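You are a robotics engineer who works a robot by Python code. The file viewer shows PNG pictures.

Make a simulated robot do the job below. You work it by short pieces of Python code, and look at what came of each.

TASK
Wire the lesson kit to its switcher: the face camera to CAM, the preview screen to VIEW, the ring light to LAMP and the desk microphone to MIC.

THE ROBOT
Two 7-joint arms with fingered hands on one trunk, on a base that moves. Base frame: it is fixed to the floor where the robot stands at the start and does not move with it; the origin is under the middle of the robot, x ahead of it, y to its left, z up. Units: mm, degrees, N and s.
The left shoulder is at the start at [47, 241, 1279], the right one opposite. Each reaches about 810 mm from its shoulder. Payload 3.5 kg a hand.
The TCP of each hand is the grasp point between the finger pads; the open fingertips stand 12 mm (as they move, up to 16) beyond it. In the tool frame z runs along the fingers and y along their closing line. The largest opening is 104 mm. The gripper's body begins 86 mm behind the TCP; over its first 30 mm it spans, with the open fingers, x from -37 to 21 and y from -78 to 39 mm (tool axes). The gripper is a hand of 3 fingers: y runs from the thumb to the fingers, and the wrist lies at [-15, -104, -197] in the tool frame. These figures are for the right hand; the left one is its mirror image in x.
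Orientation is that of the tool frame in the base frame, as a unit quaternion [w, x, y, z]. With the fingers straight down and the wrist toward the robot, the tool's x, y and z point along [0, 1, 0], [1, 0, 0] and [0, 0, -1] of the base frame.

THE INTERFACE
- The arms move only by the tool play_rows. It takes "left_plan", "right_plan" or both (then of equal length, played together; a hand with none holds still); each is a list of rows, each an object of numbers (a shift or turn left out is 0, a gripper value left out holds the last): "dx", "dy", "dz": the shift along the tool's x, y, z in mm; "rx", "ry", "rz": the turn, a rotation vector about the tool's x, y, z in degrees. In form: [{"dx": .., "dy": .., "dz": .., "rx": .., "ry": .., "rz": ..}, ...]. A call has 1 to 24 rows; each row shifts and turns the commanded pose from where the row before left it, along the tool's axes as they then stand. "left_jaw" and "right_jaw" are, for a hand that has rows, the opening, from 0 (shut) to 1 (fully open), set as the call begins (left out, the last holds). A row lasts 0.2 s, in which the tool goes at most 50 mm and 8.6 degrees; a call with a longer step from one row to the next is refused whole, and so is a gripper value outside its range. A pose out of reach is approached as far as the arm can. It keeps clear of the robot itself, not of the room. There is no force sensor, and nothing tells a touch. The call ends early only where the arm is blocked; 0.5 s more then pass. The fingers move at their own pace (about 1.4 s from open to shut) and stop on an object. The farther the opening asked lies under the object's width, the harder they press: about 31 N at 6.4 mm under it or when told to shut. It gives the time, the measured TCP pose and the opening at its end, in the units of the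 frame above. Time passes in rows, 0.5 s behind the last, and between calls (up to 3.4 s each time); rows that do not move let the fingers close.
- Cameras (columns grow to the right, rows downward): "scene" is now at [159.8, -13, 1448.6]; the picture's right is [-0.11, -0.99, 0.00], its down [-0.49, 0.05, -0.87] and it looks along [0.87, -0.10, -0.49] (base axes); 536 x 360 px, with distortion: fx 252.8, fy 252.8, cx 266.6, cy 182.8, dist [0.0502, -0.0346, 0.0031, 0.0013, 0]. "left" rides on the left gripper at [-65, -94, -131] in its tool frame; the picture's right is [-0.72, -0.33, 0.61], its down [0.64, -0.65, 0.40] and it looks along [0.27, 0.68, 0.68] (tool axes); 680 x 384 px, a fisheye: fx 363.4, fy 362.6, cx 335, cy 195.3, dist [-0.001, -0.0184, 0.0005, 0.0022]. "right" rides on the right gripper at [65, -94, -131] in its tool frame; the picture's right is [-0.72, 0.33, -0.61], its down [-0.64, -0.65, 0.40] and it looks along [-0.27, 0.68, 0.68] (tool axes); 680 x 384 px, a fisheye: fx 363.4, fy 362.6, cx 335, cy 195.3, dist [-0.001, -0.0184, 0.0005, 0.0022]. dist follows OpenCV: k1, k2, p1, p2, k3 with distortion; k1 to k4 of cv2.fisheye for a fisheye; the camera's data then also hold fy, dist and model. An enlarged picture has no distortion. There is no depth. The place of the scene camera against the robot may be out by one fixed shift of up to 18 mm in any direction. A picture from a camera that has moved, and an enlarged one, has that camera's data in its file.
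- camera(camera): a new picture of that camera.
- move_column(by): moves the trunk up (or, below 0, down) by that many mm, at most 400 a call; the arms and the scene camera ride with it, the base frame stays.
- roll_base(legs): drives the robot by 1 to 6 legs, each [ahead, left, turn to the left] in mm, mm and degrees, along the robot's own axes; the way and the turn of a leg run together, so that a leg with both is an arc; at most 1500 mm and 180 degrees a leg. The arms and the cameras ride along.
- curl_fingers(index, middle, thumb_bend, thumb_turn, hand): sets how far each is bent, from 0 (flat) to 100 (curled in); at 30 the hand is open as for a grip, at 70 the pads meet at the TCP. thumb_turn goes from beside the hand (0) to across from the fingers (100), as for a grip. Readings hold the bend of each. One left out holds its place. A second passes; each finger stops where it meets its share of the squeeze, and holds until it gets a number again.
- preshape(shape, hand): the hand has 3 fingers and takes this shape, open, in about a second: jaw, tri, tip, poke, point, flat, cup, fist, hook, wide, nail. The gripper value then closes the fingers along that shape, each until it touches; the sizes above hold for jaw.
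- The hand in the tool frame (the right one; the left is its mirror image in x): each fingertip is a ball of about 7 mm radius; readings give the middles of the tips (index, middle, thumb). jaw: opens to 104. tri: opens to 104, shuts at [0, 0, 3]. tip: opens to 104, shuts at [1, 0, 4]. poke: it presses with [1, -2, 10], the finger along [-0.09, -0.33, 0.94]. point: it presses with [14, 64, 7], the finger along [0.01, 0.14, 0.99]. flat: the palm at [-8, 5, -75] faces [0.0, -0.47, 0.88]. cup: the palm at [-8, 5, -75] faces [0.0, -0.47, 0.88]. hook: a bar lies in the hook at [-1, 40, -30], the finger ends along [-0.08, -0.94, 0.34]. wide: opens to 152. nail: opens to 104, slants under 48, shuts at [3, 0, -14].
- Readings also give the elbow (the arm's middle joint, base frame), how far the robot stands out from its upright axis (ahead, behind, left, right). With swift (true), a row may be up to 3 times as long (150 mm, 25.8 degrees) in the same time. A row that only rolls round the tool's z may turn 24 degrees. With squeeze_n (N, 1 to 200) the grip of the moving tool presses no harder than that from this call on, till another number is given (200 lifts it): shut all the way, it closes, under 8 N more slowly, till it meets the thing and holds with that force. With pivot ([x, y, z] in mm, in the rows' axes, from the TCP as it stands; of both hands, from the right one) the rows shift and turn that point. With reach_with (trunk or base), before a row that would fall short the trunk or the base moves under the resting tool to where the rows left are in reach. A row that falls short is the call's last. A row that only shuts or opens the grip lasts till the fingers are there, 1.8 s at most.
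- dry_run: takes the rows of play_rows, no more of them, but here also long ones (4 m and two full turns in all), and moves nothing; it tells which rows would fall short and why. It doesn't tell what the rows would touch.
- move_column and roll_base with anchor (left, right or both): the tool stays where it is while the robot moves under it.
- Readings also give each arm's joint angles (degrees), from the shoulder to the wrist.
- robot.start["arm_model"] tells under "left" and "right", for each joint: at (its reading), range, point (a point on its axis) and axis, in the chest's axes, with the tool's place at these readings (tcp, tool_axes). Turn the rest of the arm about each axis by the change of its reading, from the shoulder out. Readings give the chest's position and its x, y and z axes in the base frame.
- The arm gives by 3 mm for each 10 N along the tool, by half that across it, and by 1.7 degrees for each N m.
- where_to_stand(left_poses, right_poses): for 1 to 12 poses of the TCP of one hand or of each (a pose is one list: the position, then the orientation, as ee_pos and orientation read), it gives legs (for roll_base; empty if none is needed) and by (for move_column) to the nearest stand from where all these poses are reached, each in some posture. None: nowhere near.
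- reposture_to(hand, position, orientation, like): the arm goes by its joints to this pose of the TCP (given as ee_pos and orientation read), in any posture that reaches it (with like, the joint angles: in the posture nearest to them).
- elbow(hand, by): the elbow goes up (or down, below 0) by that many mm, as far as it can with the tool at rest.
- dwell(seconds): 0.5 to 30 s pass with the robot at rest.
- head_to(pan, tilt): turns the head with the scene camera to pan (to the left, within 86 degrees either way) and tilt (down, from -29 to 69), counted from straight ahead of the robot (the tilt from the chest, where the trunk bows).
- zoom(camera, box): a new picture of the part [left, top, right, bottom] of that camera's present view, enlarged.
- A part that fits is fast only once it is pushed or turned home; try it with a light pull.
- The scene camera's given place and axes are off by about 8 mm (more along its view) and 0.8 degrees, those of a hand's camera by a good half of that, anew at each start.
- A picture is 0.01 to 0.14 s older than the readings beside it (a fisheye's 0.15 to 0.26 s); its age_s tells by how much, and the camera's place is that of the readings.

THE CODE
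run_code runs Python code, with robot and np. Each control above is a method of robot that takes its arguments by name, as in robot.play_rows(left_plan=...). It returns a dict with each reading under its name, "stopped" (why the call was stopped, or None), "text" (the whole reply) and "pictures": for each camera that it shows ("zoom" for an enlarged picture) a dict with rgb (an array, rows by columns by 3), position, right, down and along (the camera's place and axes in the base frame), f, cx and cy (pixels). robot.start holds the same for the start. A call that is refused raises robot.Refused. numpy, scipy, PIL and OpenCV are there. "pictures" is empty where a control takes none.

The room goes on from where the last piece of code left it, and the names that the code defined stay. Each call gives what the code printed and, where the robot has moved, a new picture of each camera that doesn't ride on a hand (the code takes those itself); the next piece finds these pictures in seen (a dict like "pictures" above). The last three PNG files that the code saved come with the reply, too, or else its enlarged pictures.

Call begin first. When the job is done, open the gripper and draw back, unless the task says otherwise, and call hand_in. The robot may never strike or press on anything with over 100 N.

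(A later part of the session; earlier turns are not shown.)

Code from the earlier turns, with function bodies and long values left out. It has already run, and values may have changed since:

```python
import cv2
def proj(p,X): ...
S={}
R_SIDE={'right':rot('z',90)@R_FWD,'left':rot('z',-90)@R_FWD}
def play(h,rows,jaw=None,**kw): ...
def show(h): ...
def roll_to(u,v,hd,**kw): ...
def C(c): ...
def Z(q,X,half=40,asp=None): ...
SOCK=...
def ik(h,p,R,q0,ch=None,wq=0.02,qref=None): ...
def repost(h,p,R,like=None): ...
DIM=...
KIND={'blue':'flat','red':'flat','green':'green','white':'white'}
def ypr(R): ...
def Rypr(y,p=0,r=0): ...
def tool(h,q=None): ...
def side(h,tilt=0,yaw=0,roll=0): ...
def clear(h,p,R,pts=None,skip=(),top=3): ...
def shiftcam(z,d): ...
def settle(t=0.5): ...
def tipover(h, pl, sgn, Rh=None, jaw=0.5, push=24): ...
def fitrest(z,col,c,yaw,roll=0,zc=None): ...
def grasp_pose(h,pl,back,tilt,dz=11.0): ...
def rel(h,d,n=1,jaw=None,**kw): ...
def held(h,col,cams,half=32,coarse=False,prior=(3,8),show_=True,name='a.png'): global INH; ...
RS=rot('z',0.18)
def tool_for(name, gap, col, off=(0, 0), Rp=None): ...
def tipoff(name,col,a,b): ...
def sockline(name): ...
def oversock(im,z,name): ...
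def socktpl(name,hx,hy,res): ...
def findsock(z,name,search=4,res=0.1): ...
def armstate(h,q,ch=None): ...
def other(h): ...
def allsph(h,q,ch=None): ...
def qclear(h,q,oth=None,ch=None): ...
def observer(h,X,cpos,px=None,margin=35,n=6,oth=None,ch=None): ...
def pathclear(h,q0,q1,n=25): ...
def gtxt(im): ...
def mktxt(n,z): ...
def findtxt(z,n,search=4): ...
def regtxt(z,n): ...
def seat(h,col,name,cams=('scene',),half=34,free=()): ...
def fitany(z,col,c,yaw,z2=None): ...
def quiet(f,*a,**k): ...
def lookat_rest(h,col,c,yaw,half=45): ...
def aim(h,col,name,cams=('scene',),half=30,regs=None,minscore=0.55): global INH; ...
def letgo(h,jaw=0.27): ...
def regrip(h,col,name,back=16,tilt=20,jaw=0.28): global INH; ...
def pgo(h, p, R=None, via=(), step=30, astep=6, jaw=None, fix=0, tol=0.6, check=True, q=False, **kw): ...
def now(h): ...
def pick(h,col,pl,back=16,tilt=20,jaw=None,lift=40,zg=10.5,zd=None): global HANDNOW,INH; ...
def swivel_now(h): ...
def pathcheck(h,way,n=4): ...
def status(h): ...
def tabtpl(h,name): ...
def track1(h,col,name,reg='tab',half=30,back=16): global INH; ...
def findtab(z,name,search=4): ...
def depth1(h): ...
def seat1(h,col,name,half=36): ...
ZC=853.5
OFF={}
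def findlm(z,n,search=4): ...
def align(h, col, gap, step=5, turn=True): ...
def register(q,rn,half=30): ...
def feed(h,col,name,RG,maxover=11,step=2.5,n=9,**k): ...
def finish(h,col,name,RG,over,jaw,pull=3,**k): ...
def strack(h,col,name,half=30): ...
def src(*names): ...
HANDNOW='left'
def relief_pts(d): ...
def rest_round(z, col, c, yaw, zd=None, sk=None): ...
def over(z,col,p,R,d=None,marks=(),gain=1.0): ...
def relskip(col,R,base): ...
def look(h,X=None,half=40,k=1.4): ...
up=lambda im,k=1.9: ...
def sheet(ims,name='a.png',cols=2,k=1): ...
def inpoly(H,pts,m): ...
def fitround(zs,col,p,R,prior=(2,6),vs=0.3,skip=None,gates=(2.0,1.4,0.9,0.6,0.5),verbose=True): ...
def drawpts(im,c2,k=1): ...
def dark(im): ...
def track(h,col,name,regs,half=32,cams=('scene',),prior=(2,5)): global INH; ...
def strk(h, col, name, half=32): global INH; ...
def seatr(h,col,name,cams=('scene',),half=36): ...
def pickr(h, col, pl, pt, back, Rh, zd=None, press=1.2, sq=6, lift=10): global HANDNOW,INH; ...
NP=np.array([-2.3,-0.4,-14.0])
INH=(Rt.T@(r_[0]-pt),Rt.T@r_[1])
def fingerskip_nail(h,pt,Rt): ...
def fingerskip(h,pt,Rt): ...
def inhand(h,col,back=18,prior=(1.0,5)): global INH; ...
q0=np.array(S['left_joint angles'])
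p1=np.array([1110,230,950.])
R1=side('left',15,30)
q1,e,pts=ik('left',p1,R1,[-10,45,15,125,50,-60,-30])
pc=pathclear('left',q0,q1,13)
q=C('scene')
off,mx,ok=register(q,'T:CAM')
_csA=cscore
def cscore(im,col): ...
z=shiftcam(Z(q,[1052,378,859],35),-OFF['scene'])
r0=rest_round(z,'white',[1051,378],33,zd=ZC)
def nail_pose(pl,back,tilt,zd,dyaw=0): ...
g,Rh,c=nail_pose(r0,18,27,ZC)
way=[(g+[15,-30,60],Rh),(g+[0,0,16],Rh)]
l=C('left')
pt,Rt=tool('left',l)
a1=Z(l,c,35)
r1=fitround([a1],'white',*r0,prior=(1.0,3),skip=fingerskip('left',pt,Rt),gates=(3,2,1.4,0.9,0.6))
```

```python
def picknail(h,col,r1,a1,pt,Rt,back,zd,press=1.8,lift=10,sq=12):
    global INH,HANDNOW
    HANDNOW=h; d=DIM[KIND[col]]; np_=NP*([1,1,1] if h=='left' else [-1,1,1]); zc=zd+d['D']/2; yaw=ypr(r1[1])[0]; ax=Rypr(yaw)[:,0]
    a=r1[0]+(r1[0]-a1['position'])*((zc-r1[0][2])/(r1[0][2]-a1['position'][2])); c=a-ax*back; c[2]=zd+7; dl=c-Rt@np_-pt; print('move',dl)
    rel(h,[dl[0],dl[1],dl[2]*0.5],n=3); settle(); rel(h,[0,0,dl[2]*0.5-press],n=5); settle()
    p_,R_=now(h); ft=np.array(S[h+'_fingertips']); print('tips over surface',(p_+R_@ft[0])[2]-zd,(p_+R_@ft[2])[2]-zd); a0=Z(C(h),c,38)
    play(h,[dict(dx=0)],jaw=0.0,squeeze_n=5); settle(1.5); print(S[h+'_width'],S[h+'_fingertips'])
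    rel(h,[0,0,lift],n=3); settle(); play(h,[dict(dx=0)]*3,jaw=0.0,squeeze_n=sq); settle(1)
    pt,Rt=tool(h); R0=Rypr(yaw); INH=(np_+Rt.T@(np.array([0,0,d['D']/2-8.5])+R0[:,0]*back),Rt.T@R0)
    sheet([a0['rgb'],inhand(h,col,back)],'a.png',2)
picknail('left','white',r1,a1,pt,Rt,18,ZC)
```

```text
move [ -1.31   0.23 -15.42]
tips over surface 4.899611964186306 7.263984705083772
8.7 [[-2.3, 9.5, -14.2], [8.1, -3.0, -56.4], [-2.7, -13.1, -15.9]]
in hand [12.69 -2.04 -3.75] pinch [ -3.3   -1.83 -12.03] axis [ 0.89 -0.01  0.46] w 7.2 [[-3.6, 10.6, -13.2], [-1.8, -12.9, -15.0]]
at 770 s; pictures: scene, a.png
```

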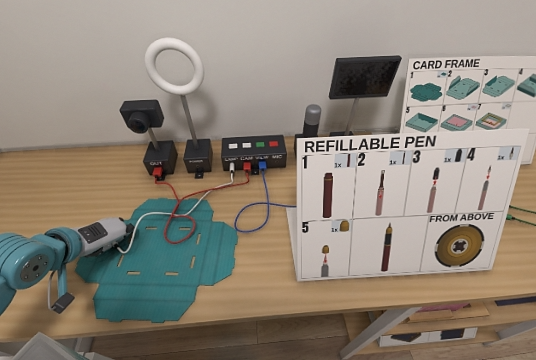

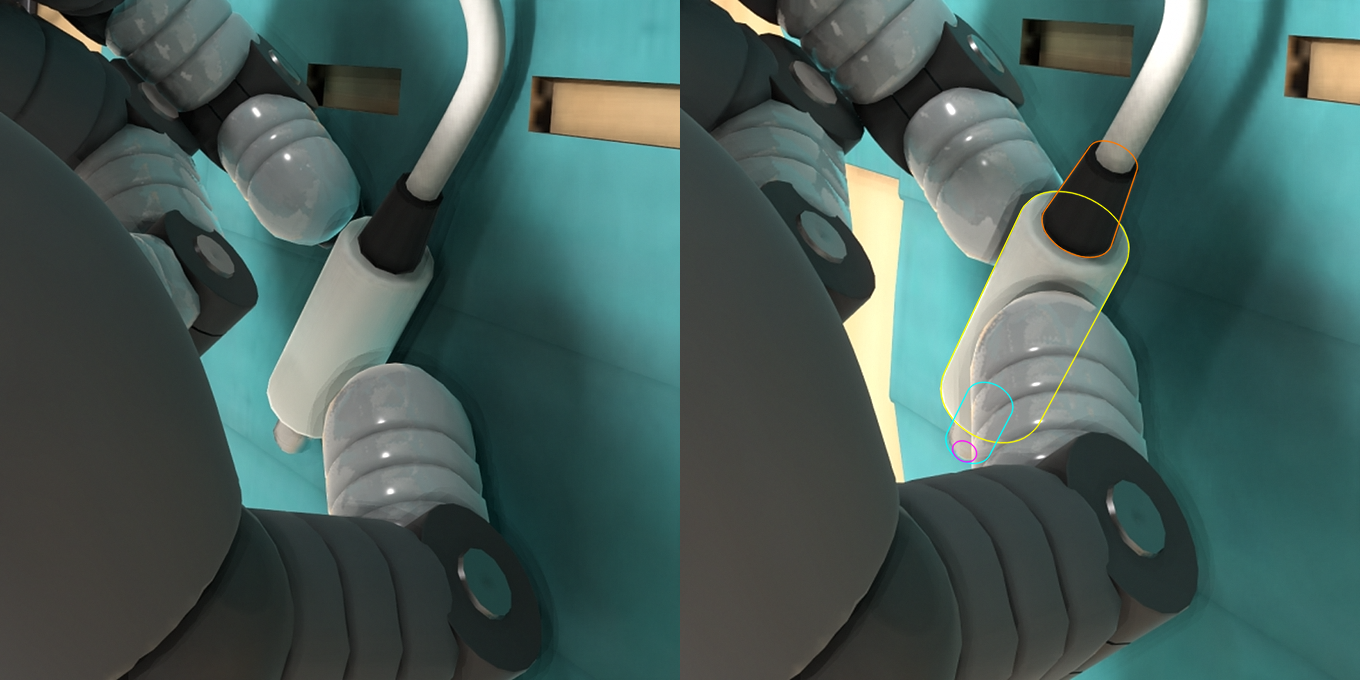

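```python
p,R=tool_for('POWER',35,'white'); print(p,ypr(R@R_SIDE['left'].T))
way=[(np.array([1075,375,885.]),side('left',25,40)),(np.array([1140,330,890.]),side('left',26,20)),(np.array([1185,255,885.]),side('left',27,5)),(p+[-3,0,4],R)]
pathcheck('left',way,2)
pgo('left',way[-1][0],R,via=way[:-1],step=12,astep=4); status('left'); i0=inhand('left','white')
q=C('scene'); z=Z(q,[1180,230,870],120); sheet(look('left')+[up(z['rgb'])],'a.png',1)
```

```text
[1213.88  204.71  871.33] [ -0.49 -27.37   0.  ]
[1064.  377.  871.] [(75, 'desk', 'palm'), (100, 'desk', 'cam')] L 327 [189, 186, 179, 170, 160, 140, 122]
[1075.  375.  885.] [(89, 'desk', 'palm'), (116, 'desk', 'cam')] L 328 [205, 202, 194, 184, 174, 144, 120]
[1108.  352.  888.] [(91, 'desk', 'palm'), (118, 'desk', 'cam')] L 352 [207, 204, 196, 186, 175, 136, 105]
[1140.  330.  890.] [(93, 'desk', 'palm'), (119, 'desk', 'cam')] L 381 [199, 206, 198, 188, 178, 128, 91]
[1162.  292.  888.] [(91, 'desk', 'palm'), (105, 'lens', 'palm')] L 399 [165, 171, 178, 183, 175, 117, 87]
[1185.  255.  885.] [(88, 'desk', 'palm'), (92, 'lens', 'palm')] L 422 [131, 136, 141, 145, 148, 112, 88]
[1198.  230.  880.] [(80, 'lens', 'flange'), (83, 'desk', 'palm')] L 435 [114, 117, 120, 125, 128, 112, 90]
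[1211.  205.  875.] [(70, 'lens', 'flange'), (71, 'lampbox', 'palm')] L 450 [97, 99, 102, 106, 110, 113, 94]
left at [1209.97  206.32  874.14] err [ 0.91 -1.61  1.19] [-0.3  -0.34 -0.2 ] w 7.2 elbow [ 902.  458. 1102.] q [  8.  54. -12.  90.  76. -44. -73.]
clear [(69, 'lens', 'flange'), (71, 'lampbox', 'palm'), (78, 'desk', 'palm'), (79, 'lens', 'palm')] swivel 112
in hand [12.76 -2.22 -4.26] pinch [ -3.36  -2.1  -12.26] axis [ 0.9  -0.01  0.44] w 7.2 [[-3.6, 10.6, -13.2], [-1.8, -12.9, -15.0]]
at 775 s; pictures: scene, a.png
```

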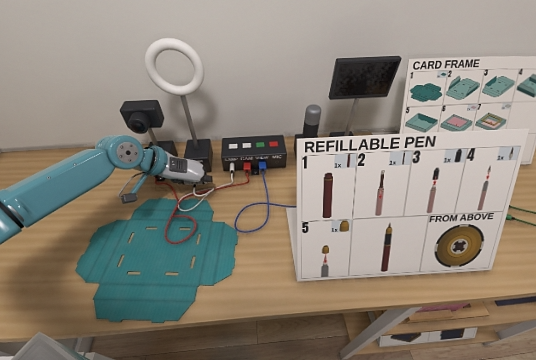

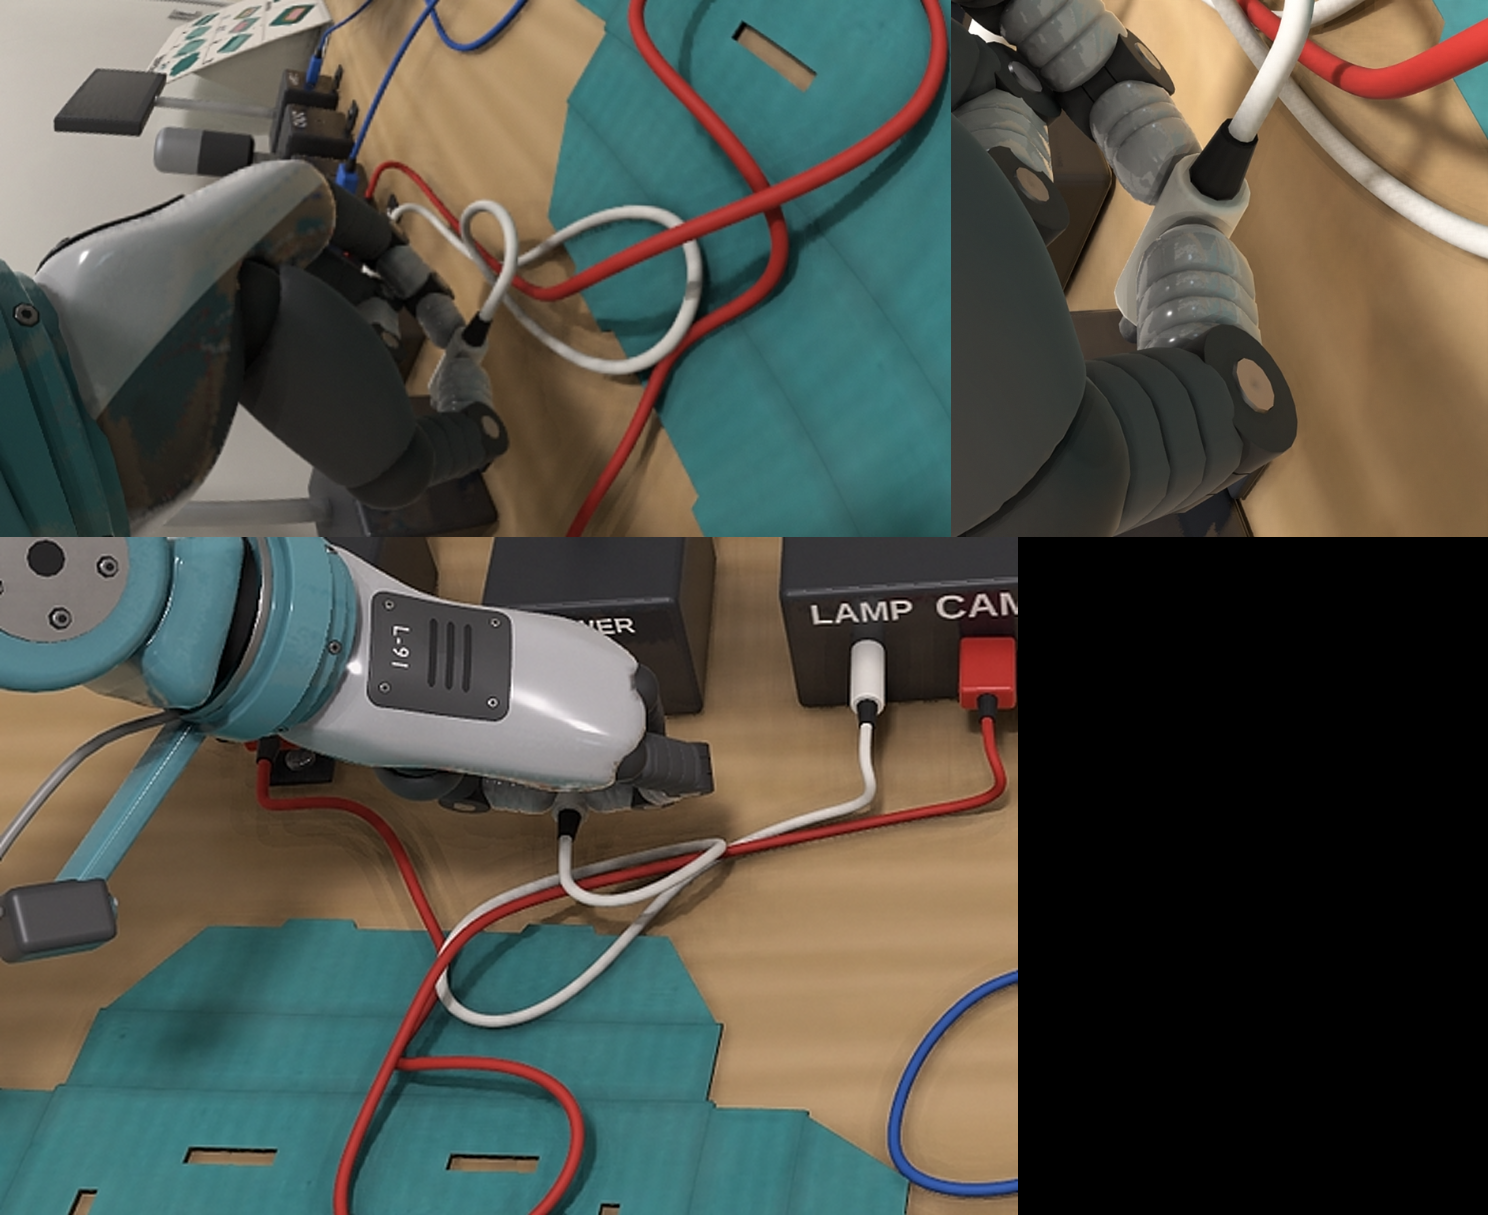

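```python
l=C('left'); pt,Rt=tool('left',l); tip=pt+Rt@(INH[0]+INH[1][:,0]*9); im=np.ascontiguousarray(np.clip(cv2.resize(l['rgb'],None,fx=2.5,fy=2.5,interpolation=cv2.INTER_CUBIC)*1.5,0,255).astype(np.uint8))
for gap,dv,dz in((5,0,0),(10,0,0),(20,0,0),(10,-20,0),(10,-35,0),(10,-50,0),(10,15,0),(10,25,0),(10,0,12),(10,0,25),(10,0,35),(10,-15,20),(5,10,8)):
    u_,v_=(proj(l,tip+[gap,-dv,-dz])+.5)*2.5; cv2.circle(im,(int(u_),int(v_)),12,(255,0,0),2); cv2.putText(im,f'{gap},{dv},{dz}',(int(u_)+12,int(v_)),0,0.5,(255,255,0),1,cv2.LINE_AA)
sheet([im[400:,500:1300]],'a.png',1)
```

```text
at 775 s; pictures: a.png
```

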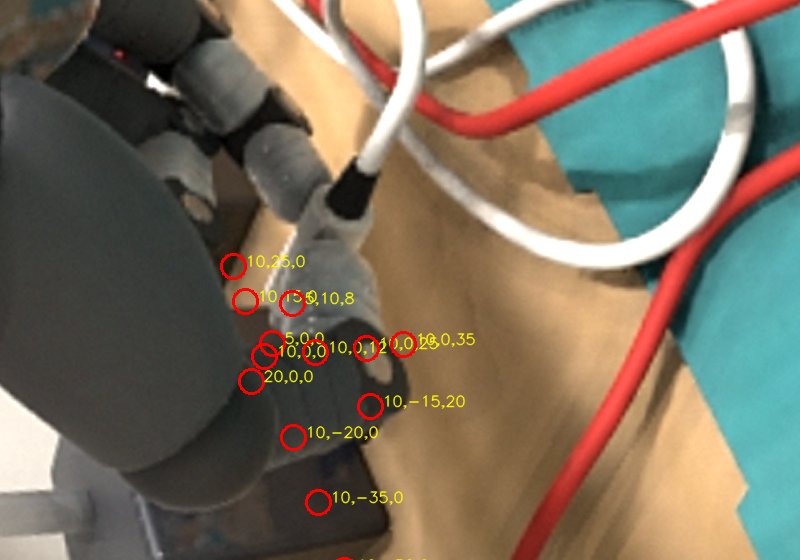

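```python
p,R=tool_for('POWER',10,'white',off=(16,0)); print(clear('left',p,R,skip=('thumb','fing'),top=4))
pgo('left',p,R,step=8,astep=3); status('left')
t_=track('left','white','POWER',{'left':['POWER'],'scene':['T:CAM']}); sheet(t_,'a.png',2)
```

```text
[(37, 'lens', 'flange'), (44, 'lampbox', 'palm'), (49, 'lens', 'palm'), (49, 'lens', 'wrist')]
left at [1239.46  220.78  870.7 ] err [-0.56 -0.23  0.32] [0.09 0.12 0.07] w 7.2 elbow [ 918.  441. 1098.] q [ 14.  53. -12.  81.  82. -47. -82.]
clear [(36, 'lens', 'flange'), (44, 'lampbox', 'palm'), (48, 'lens', 'palm'), (49, 'lens', 'wrist')] swivel 115
[('POWER', 0.91, [-0.0, 0.8, -1.3]), ('T:CAM', 0.98, [-0.0, 0.7, -0.0])] front [-17.7  14.4  -0.3] tip [-8.7 14.3 -0.2] yp [-0.3 -0.4] inhand [13.3 -1.3 -3.4] fingers [ -3.6  10.6 -13.2] [ -1.8 -12.9 -15. ] w 7.2
at 777 s; pictures: scene, a.png
```

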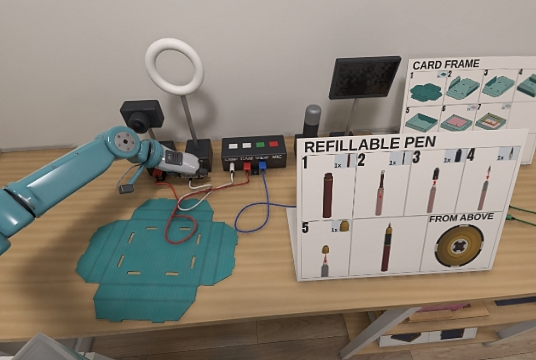

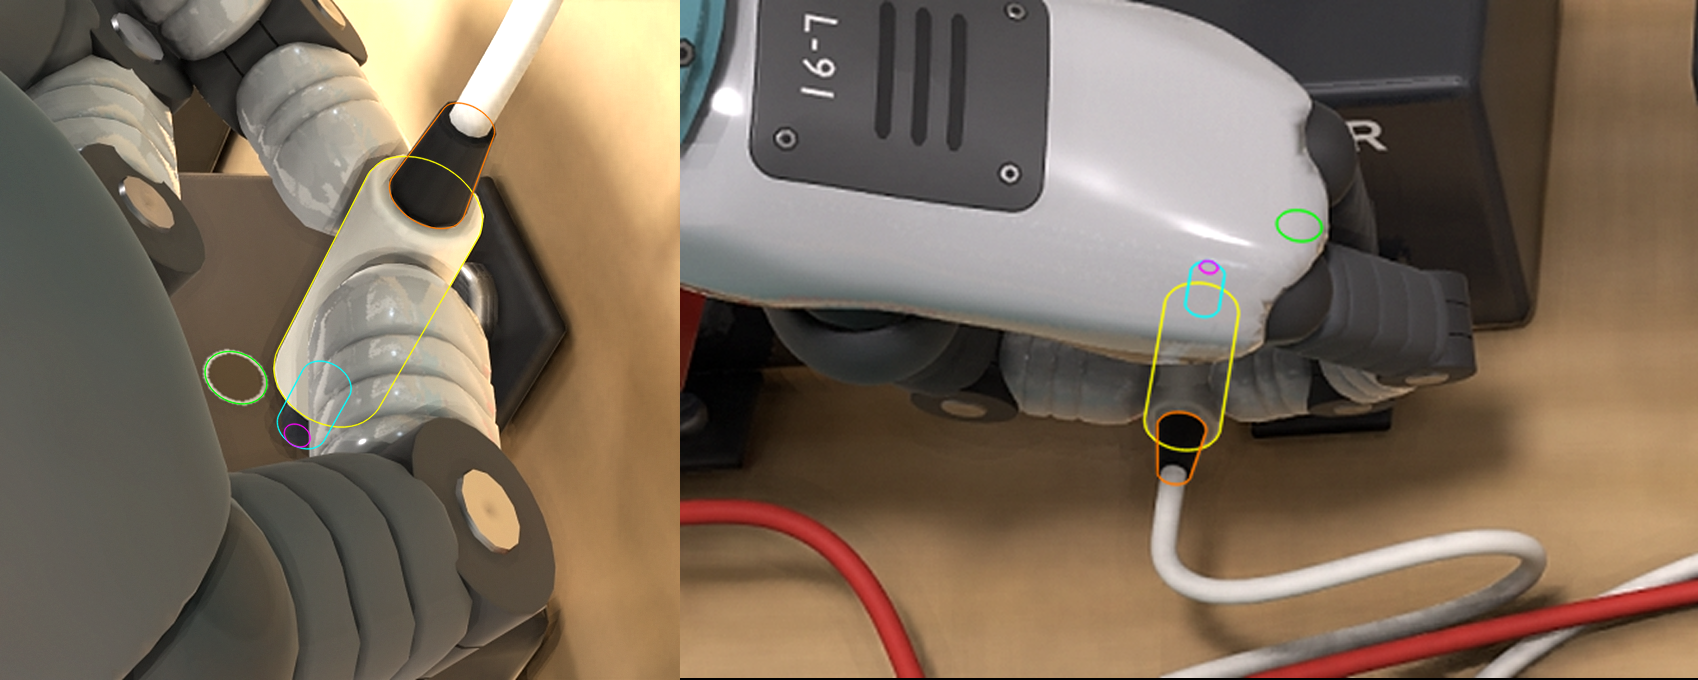

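```python
rel('left',np.array([-4.5,8,0])-track.tip,n=3); settle(); t0=track('left','white','POWER',{'left':['POWER']})
rel('left',np.array([-2,0,0])-track.tip,n=3); settle(); t1=strk('left','white','POWER')
sheet(t0+t1,'a.png',2)
```

```text
[('POWER', 0.74, [-0.7, 0.3, -1.7])] front [-13.7   7.6  -0.6] tip [-4.7  7.4 -0.7] yp [-1.1  0.2] inhand [13.3 -0.5 -2.8] fingers [ -3.6  10.6 -13.2] [ -1.8 -12.9 -15. ] w 7.2
front [-9.2  0.   0. ] raw [-11.3  -0.6   2.1] yp [-1.2  0.3] inhand [12.7 -1.6 -3.9] tool [-21.7  -0.8  -7.5] fingers [ -3.6  10.6 -13.2] [ -1.8 -12.9 -15. ] w 7.2
at 780 s; pictures: scene, a.png
```

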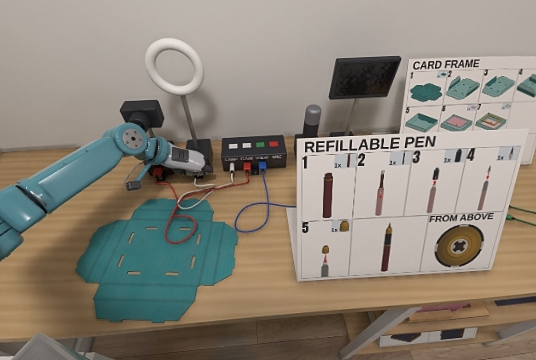

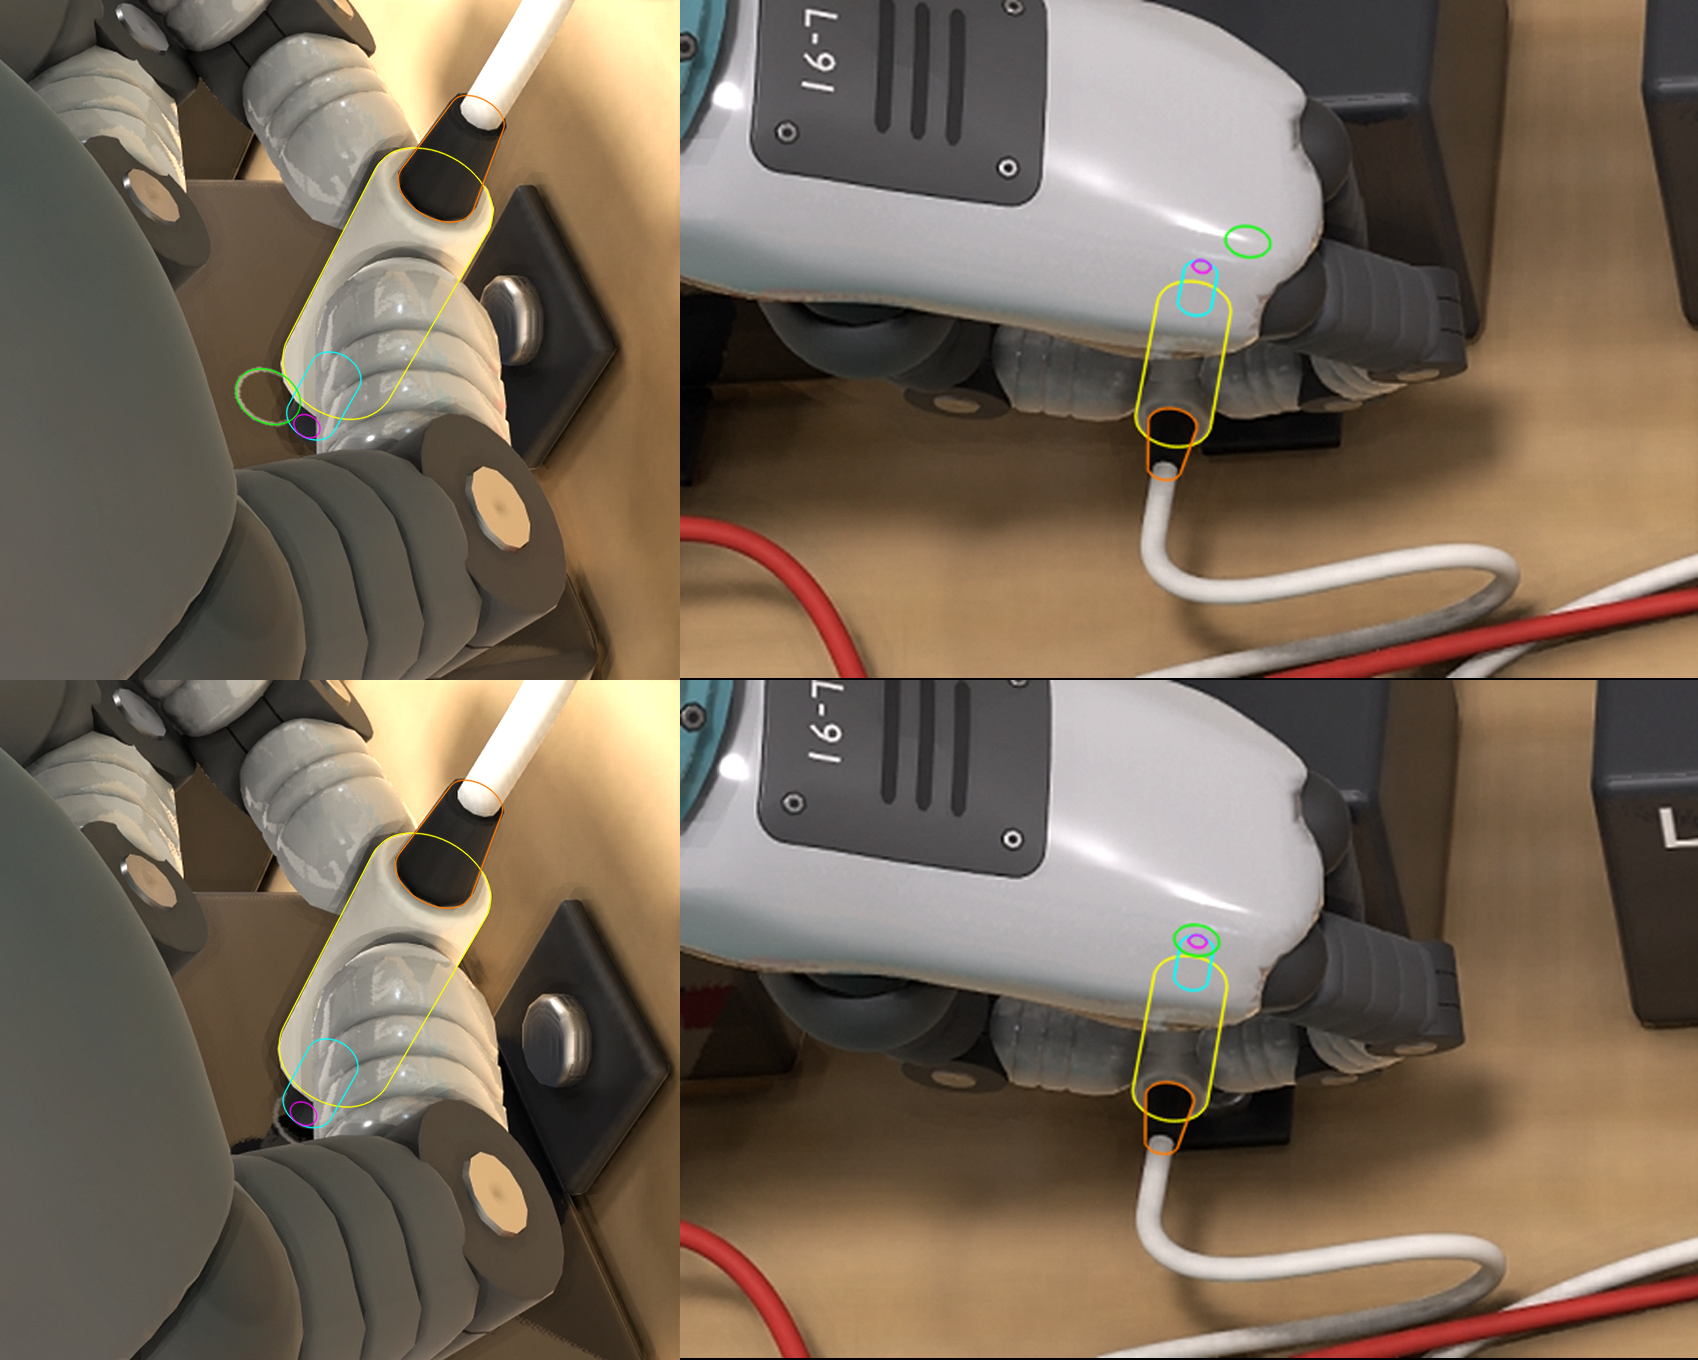

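```python
l=C('left'); print(register(l,'POWER'),register(C('scene'),'T:CAM'),register(C('scene'),'T:LAMP'))
zk=Z(l,np.array(SOCK['POWER']),30); off,mx,d=findsock(zk,'POWER'); off=off-d*(off@d); OFF['left']=off
t0=track('left','white','POWER',{'scene':['T:CAM']})
zz=shiftcam(Z(l,np.array(SOCK['POWER']),30),-OFF['left']); a=track.front+SOCK['POWER']; u_,v_=proj(zz,SOCK['POWER']).astype(int)
cr=lambda im: up(im[max(v_-110,0):v_+110,u_-110:u_+110],3.5)
sheet([cr(np.clip(zz['rgb']*2.2,0,255).astype(np.uint8)),cr(oversock(over(zz,'white',a,track.R,gain=2.2),zz,'POWER'))],'a.png',2)
```

```text
(array([-0.38, -0.24, -0.38]), 0.3678307831287384, False) (array([-0.03,  0.55, -0.02]), 0.9833616018295288, True) (array([0.02, 0.55, 0.08]), 0.9768465161323547, True)
POWER seen off by [-0.5 -0.6] score 0.37 view dir [ 0.75 -0.51 -0.43]
[('T:CAM', 0.98, [-0.0, 0.5, -0.0])] front [-10.3  -0.1   0.8] tip [-1.3 -0.3  0.7] yp [-1.5  0.4] inhand [13.3 -0.3 -2.6] fingers [ -3.6  10.6 -13.2] [ -1.8 -12.9 -15. ] w 7.2
at 780 s; pictures: a.png
```

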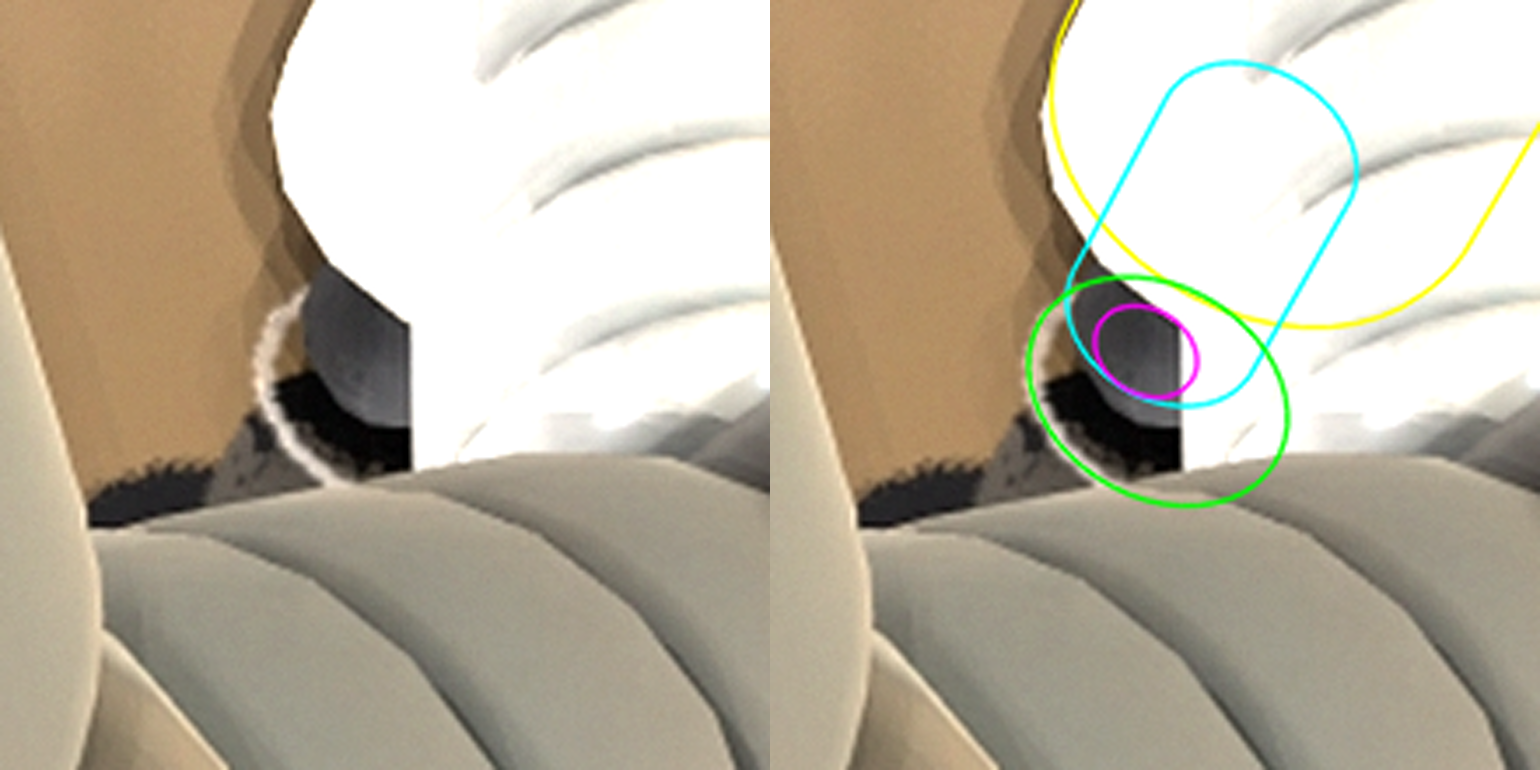

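```python
def sreg(name):
    off,mx,ok=register(C('scene'),name)
    if ok: OFF['scene']=off
def feedr(h,col,name,reg,n=8,step=2.0,maxover=9,minw=4,f0=None,tot=0,dz=0):
    for i in range(n):
        rel(h,[step,0,dz],n=2); tot+=step; settle(); sreg(reg); t_=strk(h,col,name); ov=tot-(strk.front[0]-f0); print('  over',round(ov,1))
        if strk.front[0]>-0.5 or ov>maxover or S[h+'_width']<minw: break
    feedr.tot=tot; feedr.over=ov; return t_
rel('left',[0,0.2,-0.5]); t_=feedr('left','white','POWER','T:CAM',n=5,f0=-10.0); sheet(t_,'a.png',2)
```

```text
front [-8.6  0.3 -0. ] raw [-9.4  0.1  0.8] yp [-0.8  0.3] inhand [12.8 -1.6 -3.9] tool [-19.5   0.3  -8. ] fingers [ -3.6  10.6 -13.2] [ -1.8 -12.9 -15. ] w 7.2
  over 0.6
front [-8.5  0.2 -0. ] raw [-8.6  0.2  0.1] yp [-0.2  0.6] inhand [12.6 -2.1 -4. ] tool [-18.4  -1.3  -9.2] fingers [ -3.2  10.6 -13. ] [ -1.8 -12.9 -15. ] w 6.3
  over 2.5
front [-6.8  0.7  0. ] raw [-6.7  0.7 -0. ] yp [-1.2  0.3] inhand [11.6 -1.6 -4.2] tool [-16.2  -0.6  -9. ] fingers [ -3.9   9.8 -13.5] [ -3.2 -13.  -15.2] w 6.3
  over 2.8
front [-6.4  0.5  0. ] raw [-6.3  0.6 -0.1] yp [-1.3  0.1] inhand [11.5 -1.5 -4.2] tool [-15.9  -0.3  -8.7] fingers [ -4.2   9.4 -13.4] [ -3.2 -13.  -15.2] w 6.4
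  over 4.4
front [-5.7  0.1  0. ] raw [-5.   0.3 -0.7] yp [-2.2 -1. ] inhand [11.5 -1.1 -4.3] tool [-14.4   0.4  -9.1] fingers [ -4.2   9.4 -13.4] [ -3.2 -13.  -15.2] w 6.4
  over 5.7
at 786 s; pictures: scene, a.png
```

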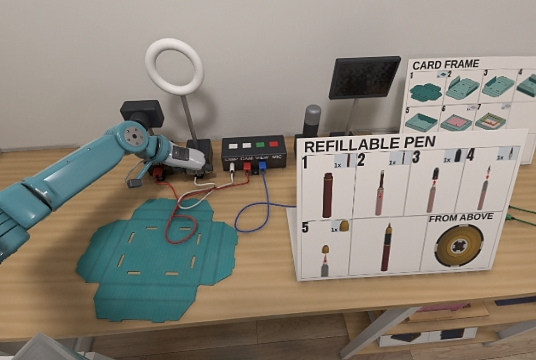

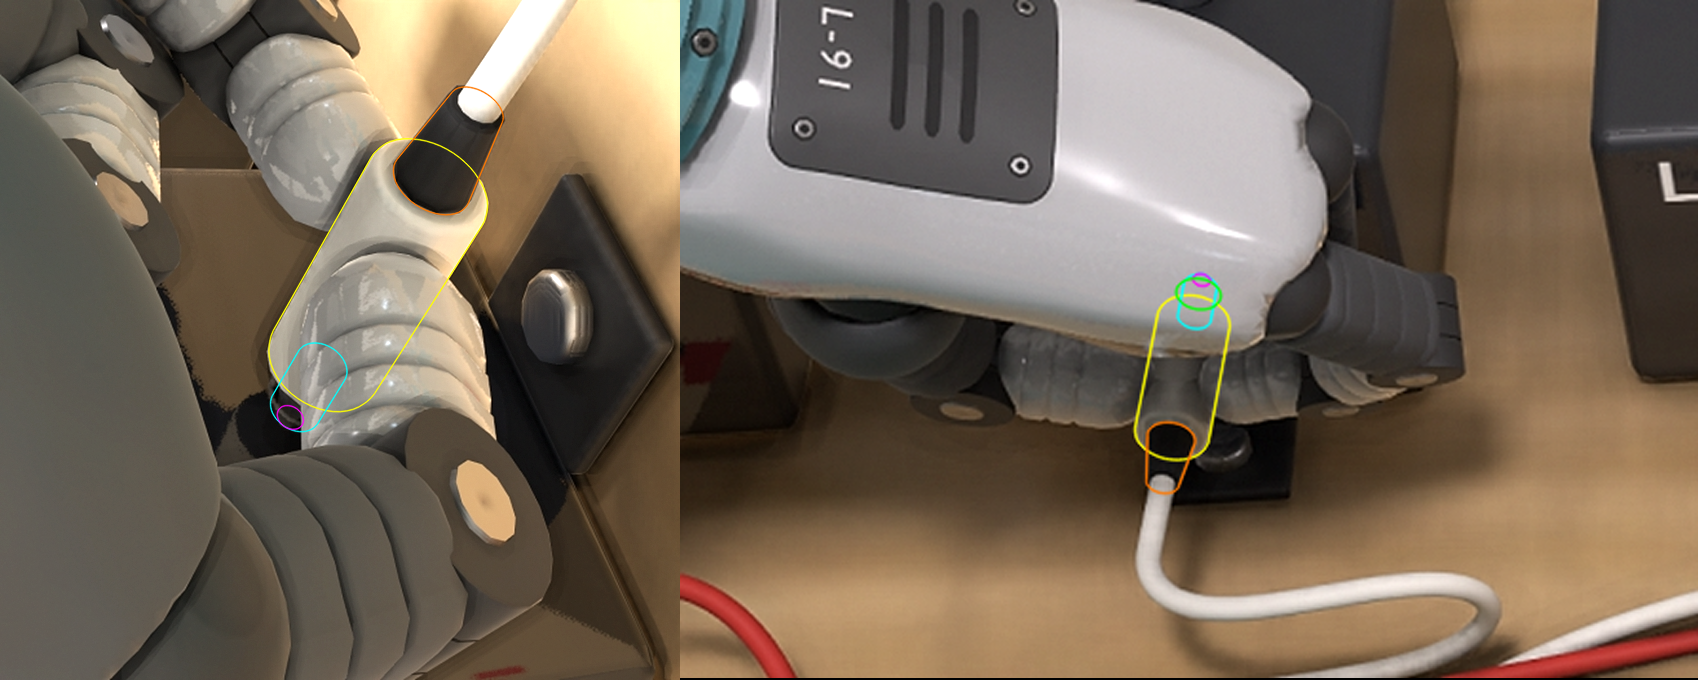

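```python
play('left',[dict(dx=0)]*2,jaw=0.0,squeeze_n=16); status('left')
t_=feedr('left','white','POWER','T:CAM',n=4,f0=-10.0,tot=feedr.tot,maxover=11); status('left'); sheet(t_,'a.png',2)
```

```text
clear [(29, 'lens', 'flange'), (33, 'lampbox', 'palm'), (35, 'lens', 'wrist'), (45, 'lens', 'palm')] swivel 118
front [-4.  0.  0.] raw [-3.9  0.1 -0.1] yp [0.8 0.2] inhand [10.5 -2.2 -5.2] tool [-11.8  -0.8  -9.1] fingers [ -4.4   9.2 -13.7] [ -3.  -11.8 -15. ] w 6.3
  over 6.0
front [-5.9 -1.   0. ] raw [-4.2 -0.5 -1.6] yp [-0.5  0.1] inhand [10.3 -1.2 -4.7] tool [-12.   -1.9  -9.9] fingers [ -4.4   9.2 -13.7] [ -3.  -11.8 -15. ] w 6.4
  over 9.9
front [-3.6 -1.   0. ] raw [-2.7 -0.7 -0.9] yp [-0.5  1.3] inhand [ 9.3 -1.  -4.7] tool [-10.8  -1.3  -9. ] fingers [ -4.4   9.2 -13.7] [ -3.7 -12.2 -15.2] w 6.4
  over 9.6
front [-0.1 -0.6  0. ] raw [ 0.4 -0.4 -0.5] yp [-1.6  0.6] inhand [ 9.9 -0.7 -4.6] tool [-8.3 -0.7 -9.1] fingers [ -4.4   9.2 -13.7] [ -2.7 -11.8 -14.8] w 6.3
  over 8.1
clear [(24, 'lens', 'flange'), (29, 'lens', 'wrist'), (30, 'lampbox', 'palm'), (42, 'facecam', 'flange')] swivel 119
at 792 s; pictures: scene, a.png
```

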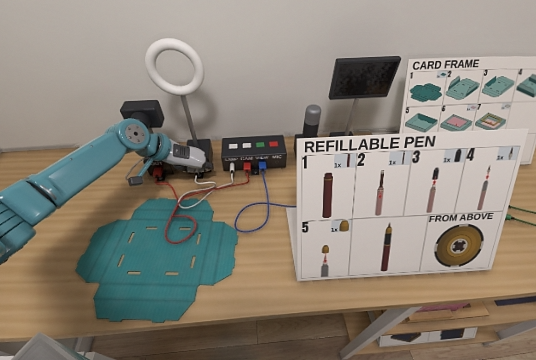

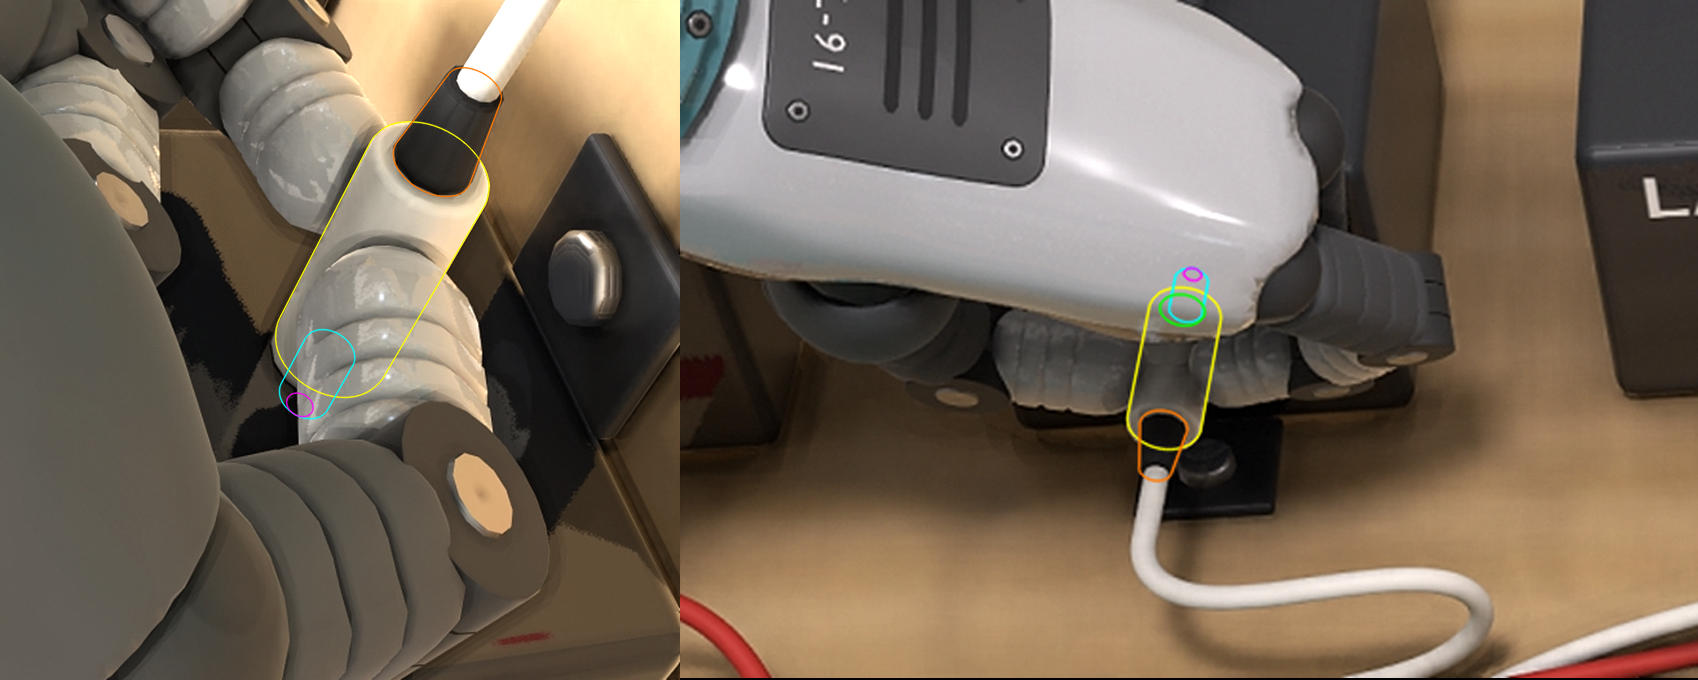

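```python
INH=(strk.inh,INH[1])
for d in(1.5,-6.0,-3.0): rel('left',[d,0,0],n=3); settle(); sreg('T:CAM'); print(d,end=' '); t_=strk('left','white','POWER')
rel('left',[5,0,0],n=3); rel('left',[-2,0,0],n=2); play('left',[dict(dx=0)],jaw=0.22); settle(); print('w',S['left_width'])
rel('left',[-12,0,26],n=5); rel('left',[-40,-10,25],n=4); settle(); status('left')
sheet(seatr('left','white','POWER'),'a.png',2)
```

```text
1.5 front [ 0.2 -0.4  0. ] raw [ 0.  -0.4  0.1] yp [-0.6  0.3] inhand [ 9.7 -1.3 -5.2] tool [-7.2 -0.9 -9.1] fingers [ -4.4   9.2 -13.7] [ -2.7 -11.8 -14.8] w 6.5
-6.0 front [-0.9  0.1  0. ] raw [-1.1  0.1  0.2] yp [-0.6  0.4] inhand [10.4 -1.7 -4.7] tool [-8.7 -0.7 -8.7] fingers [ -3.3   9.5 -13.4] [ -0.8 -11.9 -15.2] w 5.4
-3.0 front [0.2 0.6 0. ] raw [-0.2  0.5  0.4] yp [-3.1  0.8] inhand [11.5 -1.  -4. ] tool [-8.9  0.9 -7.8] fingers [ -3.3   9.5 -13.4] [ -0.1 -12.7 -15.5] w 5.2
w 23.1
clear [(74, 'lens', 'flange'), (83, 'lens', 'palm'), (92, 'lens', 'wrist'), (96, 'facecam', 'flange')] swivel 111
POWER label off [ 0.85 -1.4 ] 0.39
POWER label off [-2.3  4. ] 0.15
white p [1268.62  207.79  879.12] ypr [-3.25  1.3 ] n [58, 14, 70, 26] rms [0.19, 0.33, 0.19, 0.43] shift [-0.01  0.   -0.01]
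front - socket [ 1.18  0.99 -1.38]
at 803 s; pictures: scene, a.png
```

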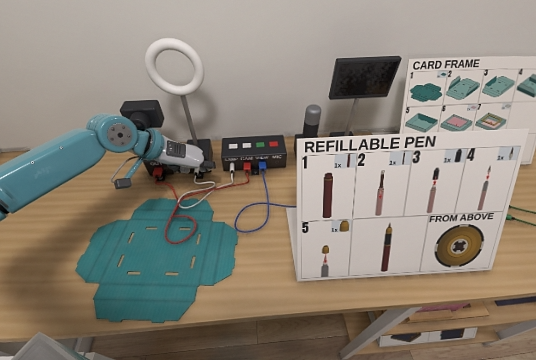

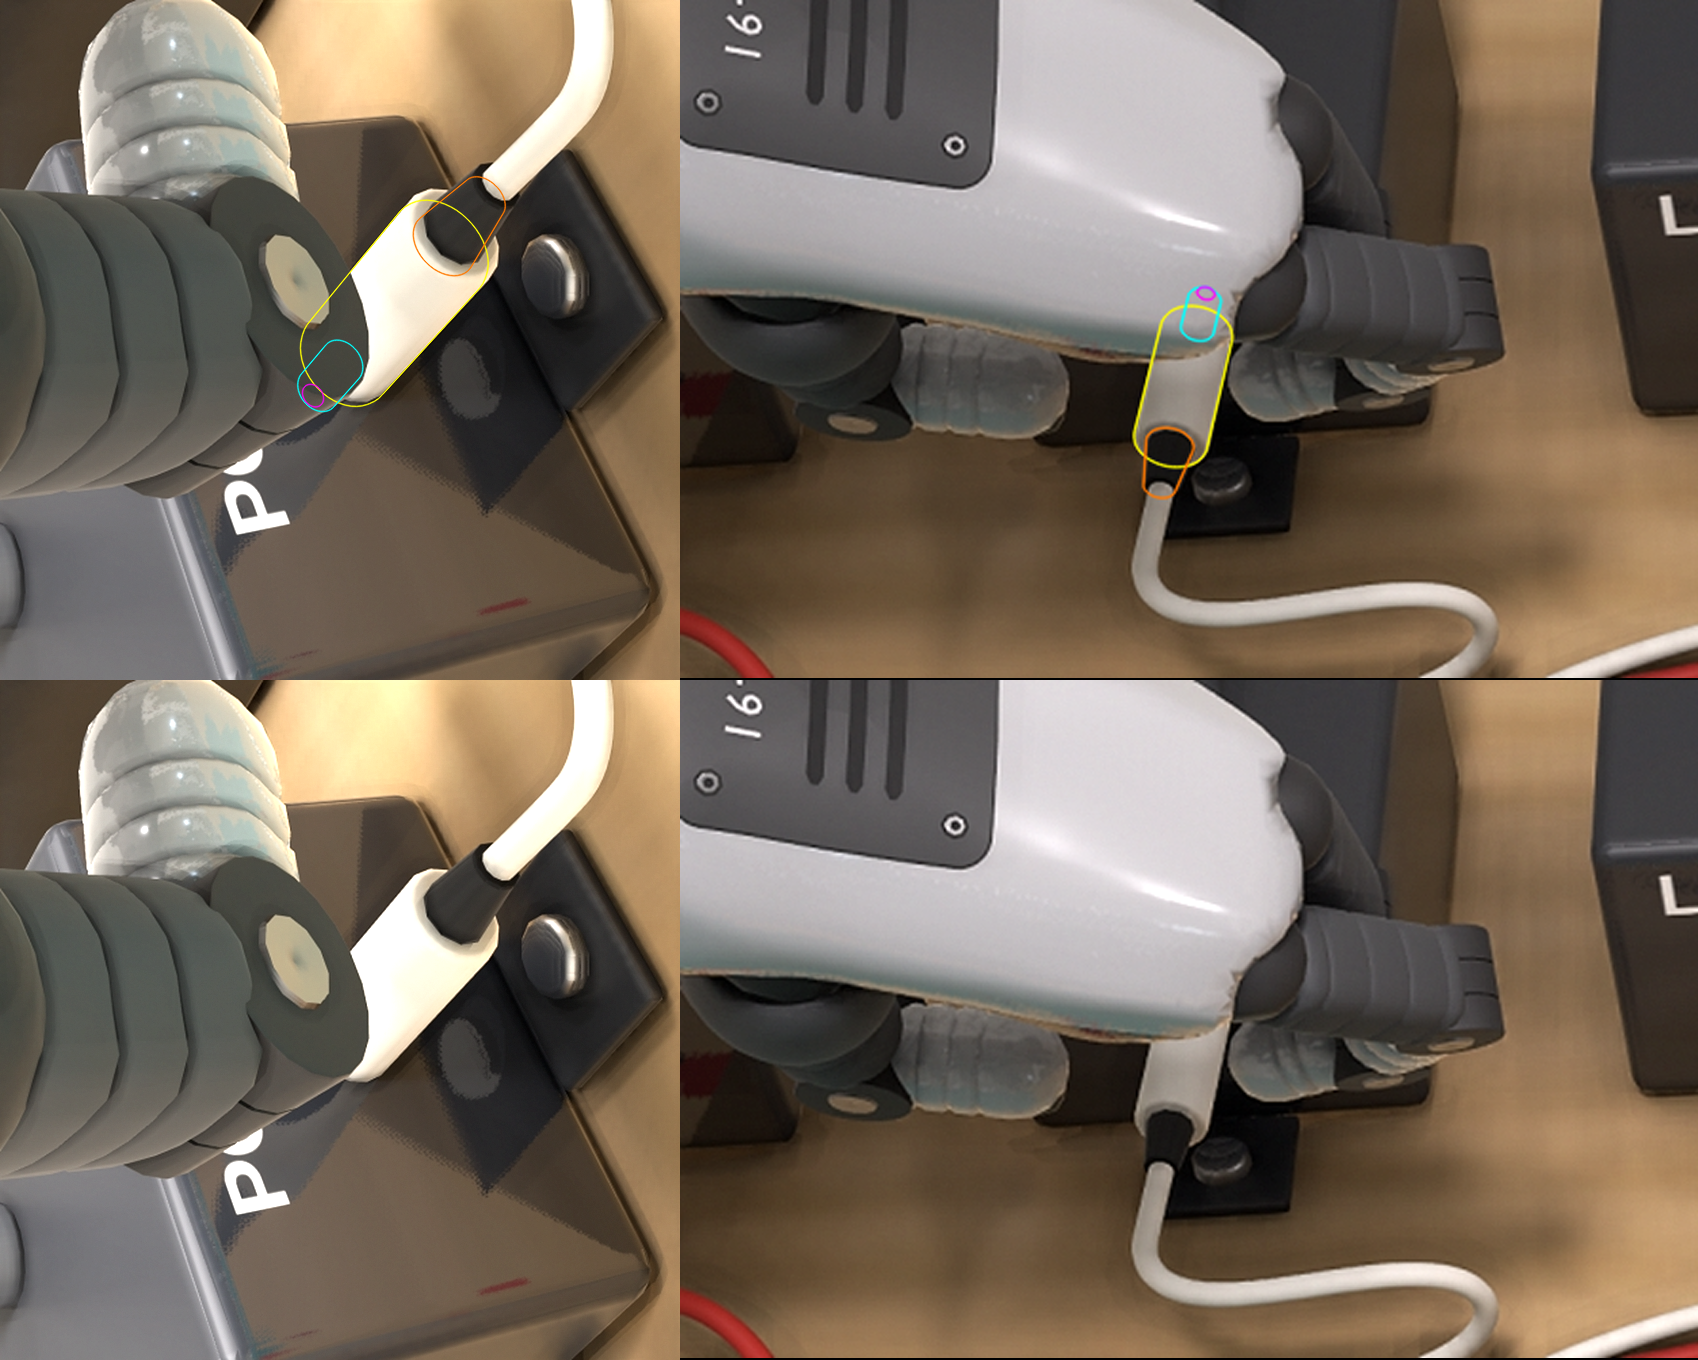

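```python
pgo('left',[1195,150,925],side('left',12,5),step=15,astep=5); status('left')
ims=seatr('left','white','POWER',cams=())
pgo('left',[1120,330,960],side('left',10,45),step=20,astep=5,q=True)
X=np.array(SOCK['POWER']); z=regtxt(Z(C('scene'),X+[-10,0,6],36),'POWER'); a,b=fitround([z],'white',X,RS,prior=(2,4)); r=a-z['position']; r/=np.linalg.norm(r); f=a-X; print('scene',f-r*f[2]/r[2])
sheet(ims+[up(over(z,'white',a,b,gain=1.2))],'a.png',2)
```

```text
left at [1194.38  150.07  925.97] err [ 0.62 -0.07 -0.97] [-0.   -0.23 -0.06] w 23.1 elbow [ 941.  425. 1108.] q [ 24.  52. -18.  92.  73. -62. -50.]
clear [(84, 'lens', 'wrist'), (85, 'lens', 'flange'), (89, 'ring', 'flange'), (90, 'pole', 'flange')] swivel 120
POWER label off [4. 4.] 0.0
white p [1267.44  206.8   880.5 ] ypr [0.18 0.  ] n [0, 0] rms [None, None] shift []
front - socket [0. 0. 0.]
POWER label off [0.4  0.25] 0.98
white p [1266.03  206.4   882.73] ypr [-3.53 -2.09] n [94, 30] rms [0.18, 0.1] shift []
scene [0.93 0.29 0.  ]
at 808 s; pictures: scene, a.png
```

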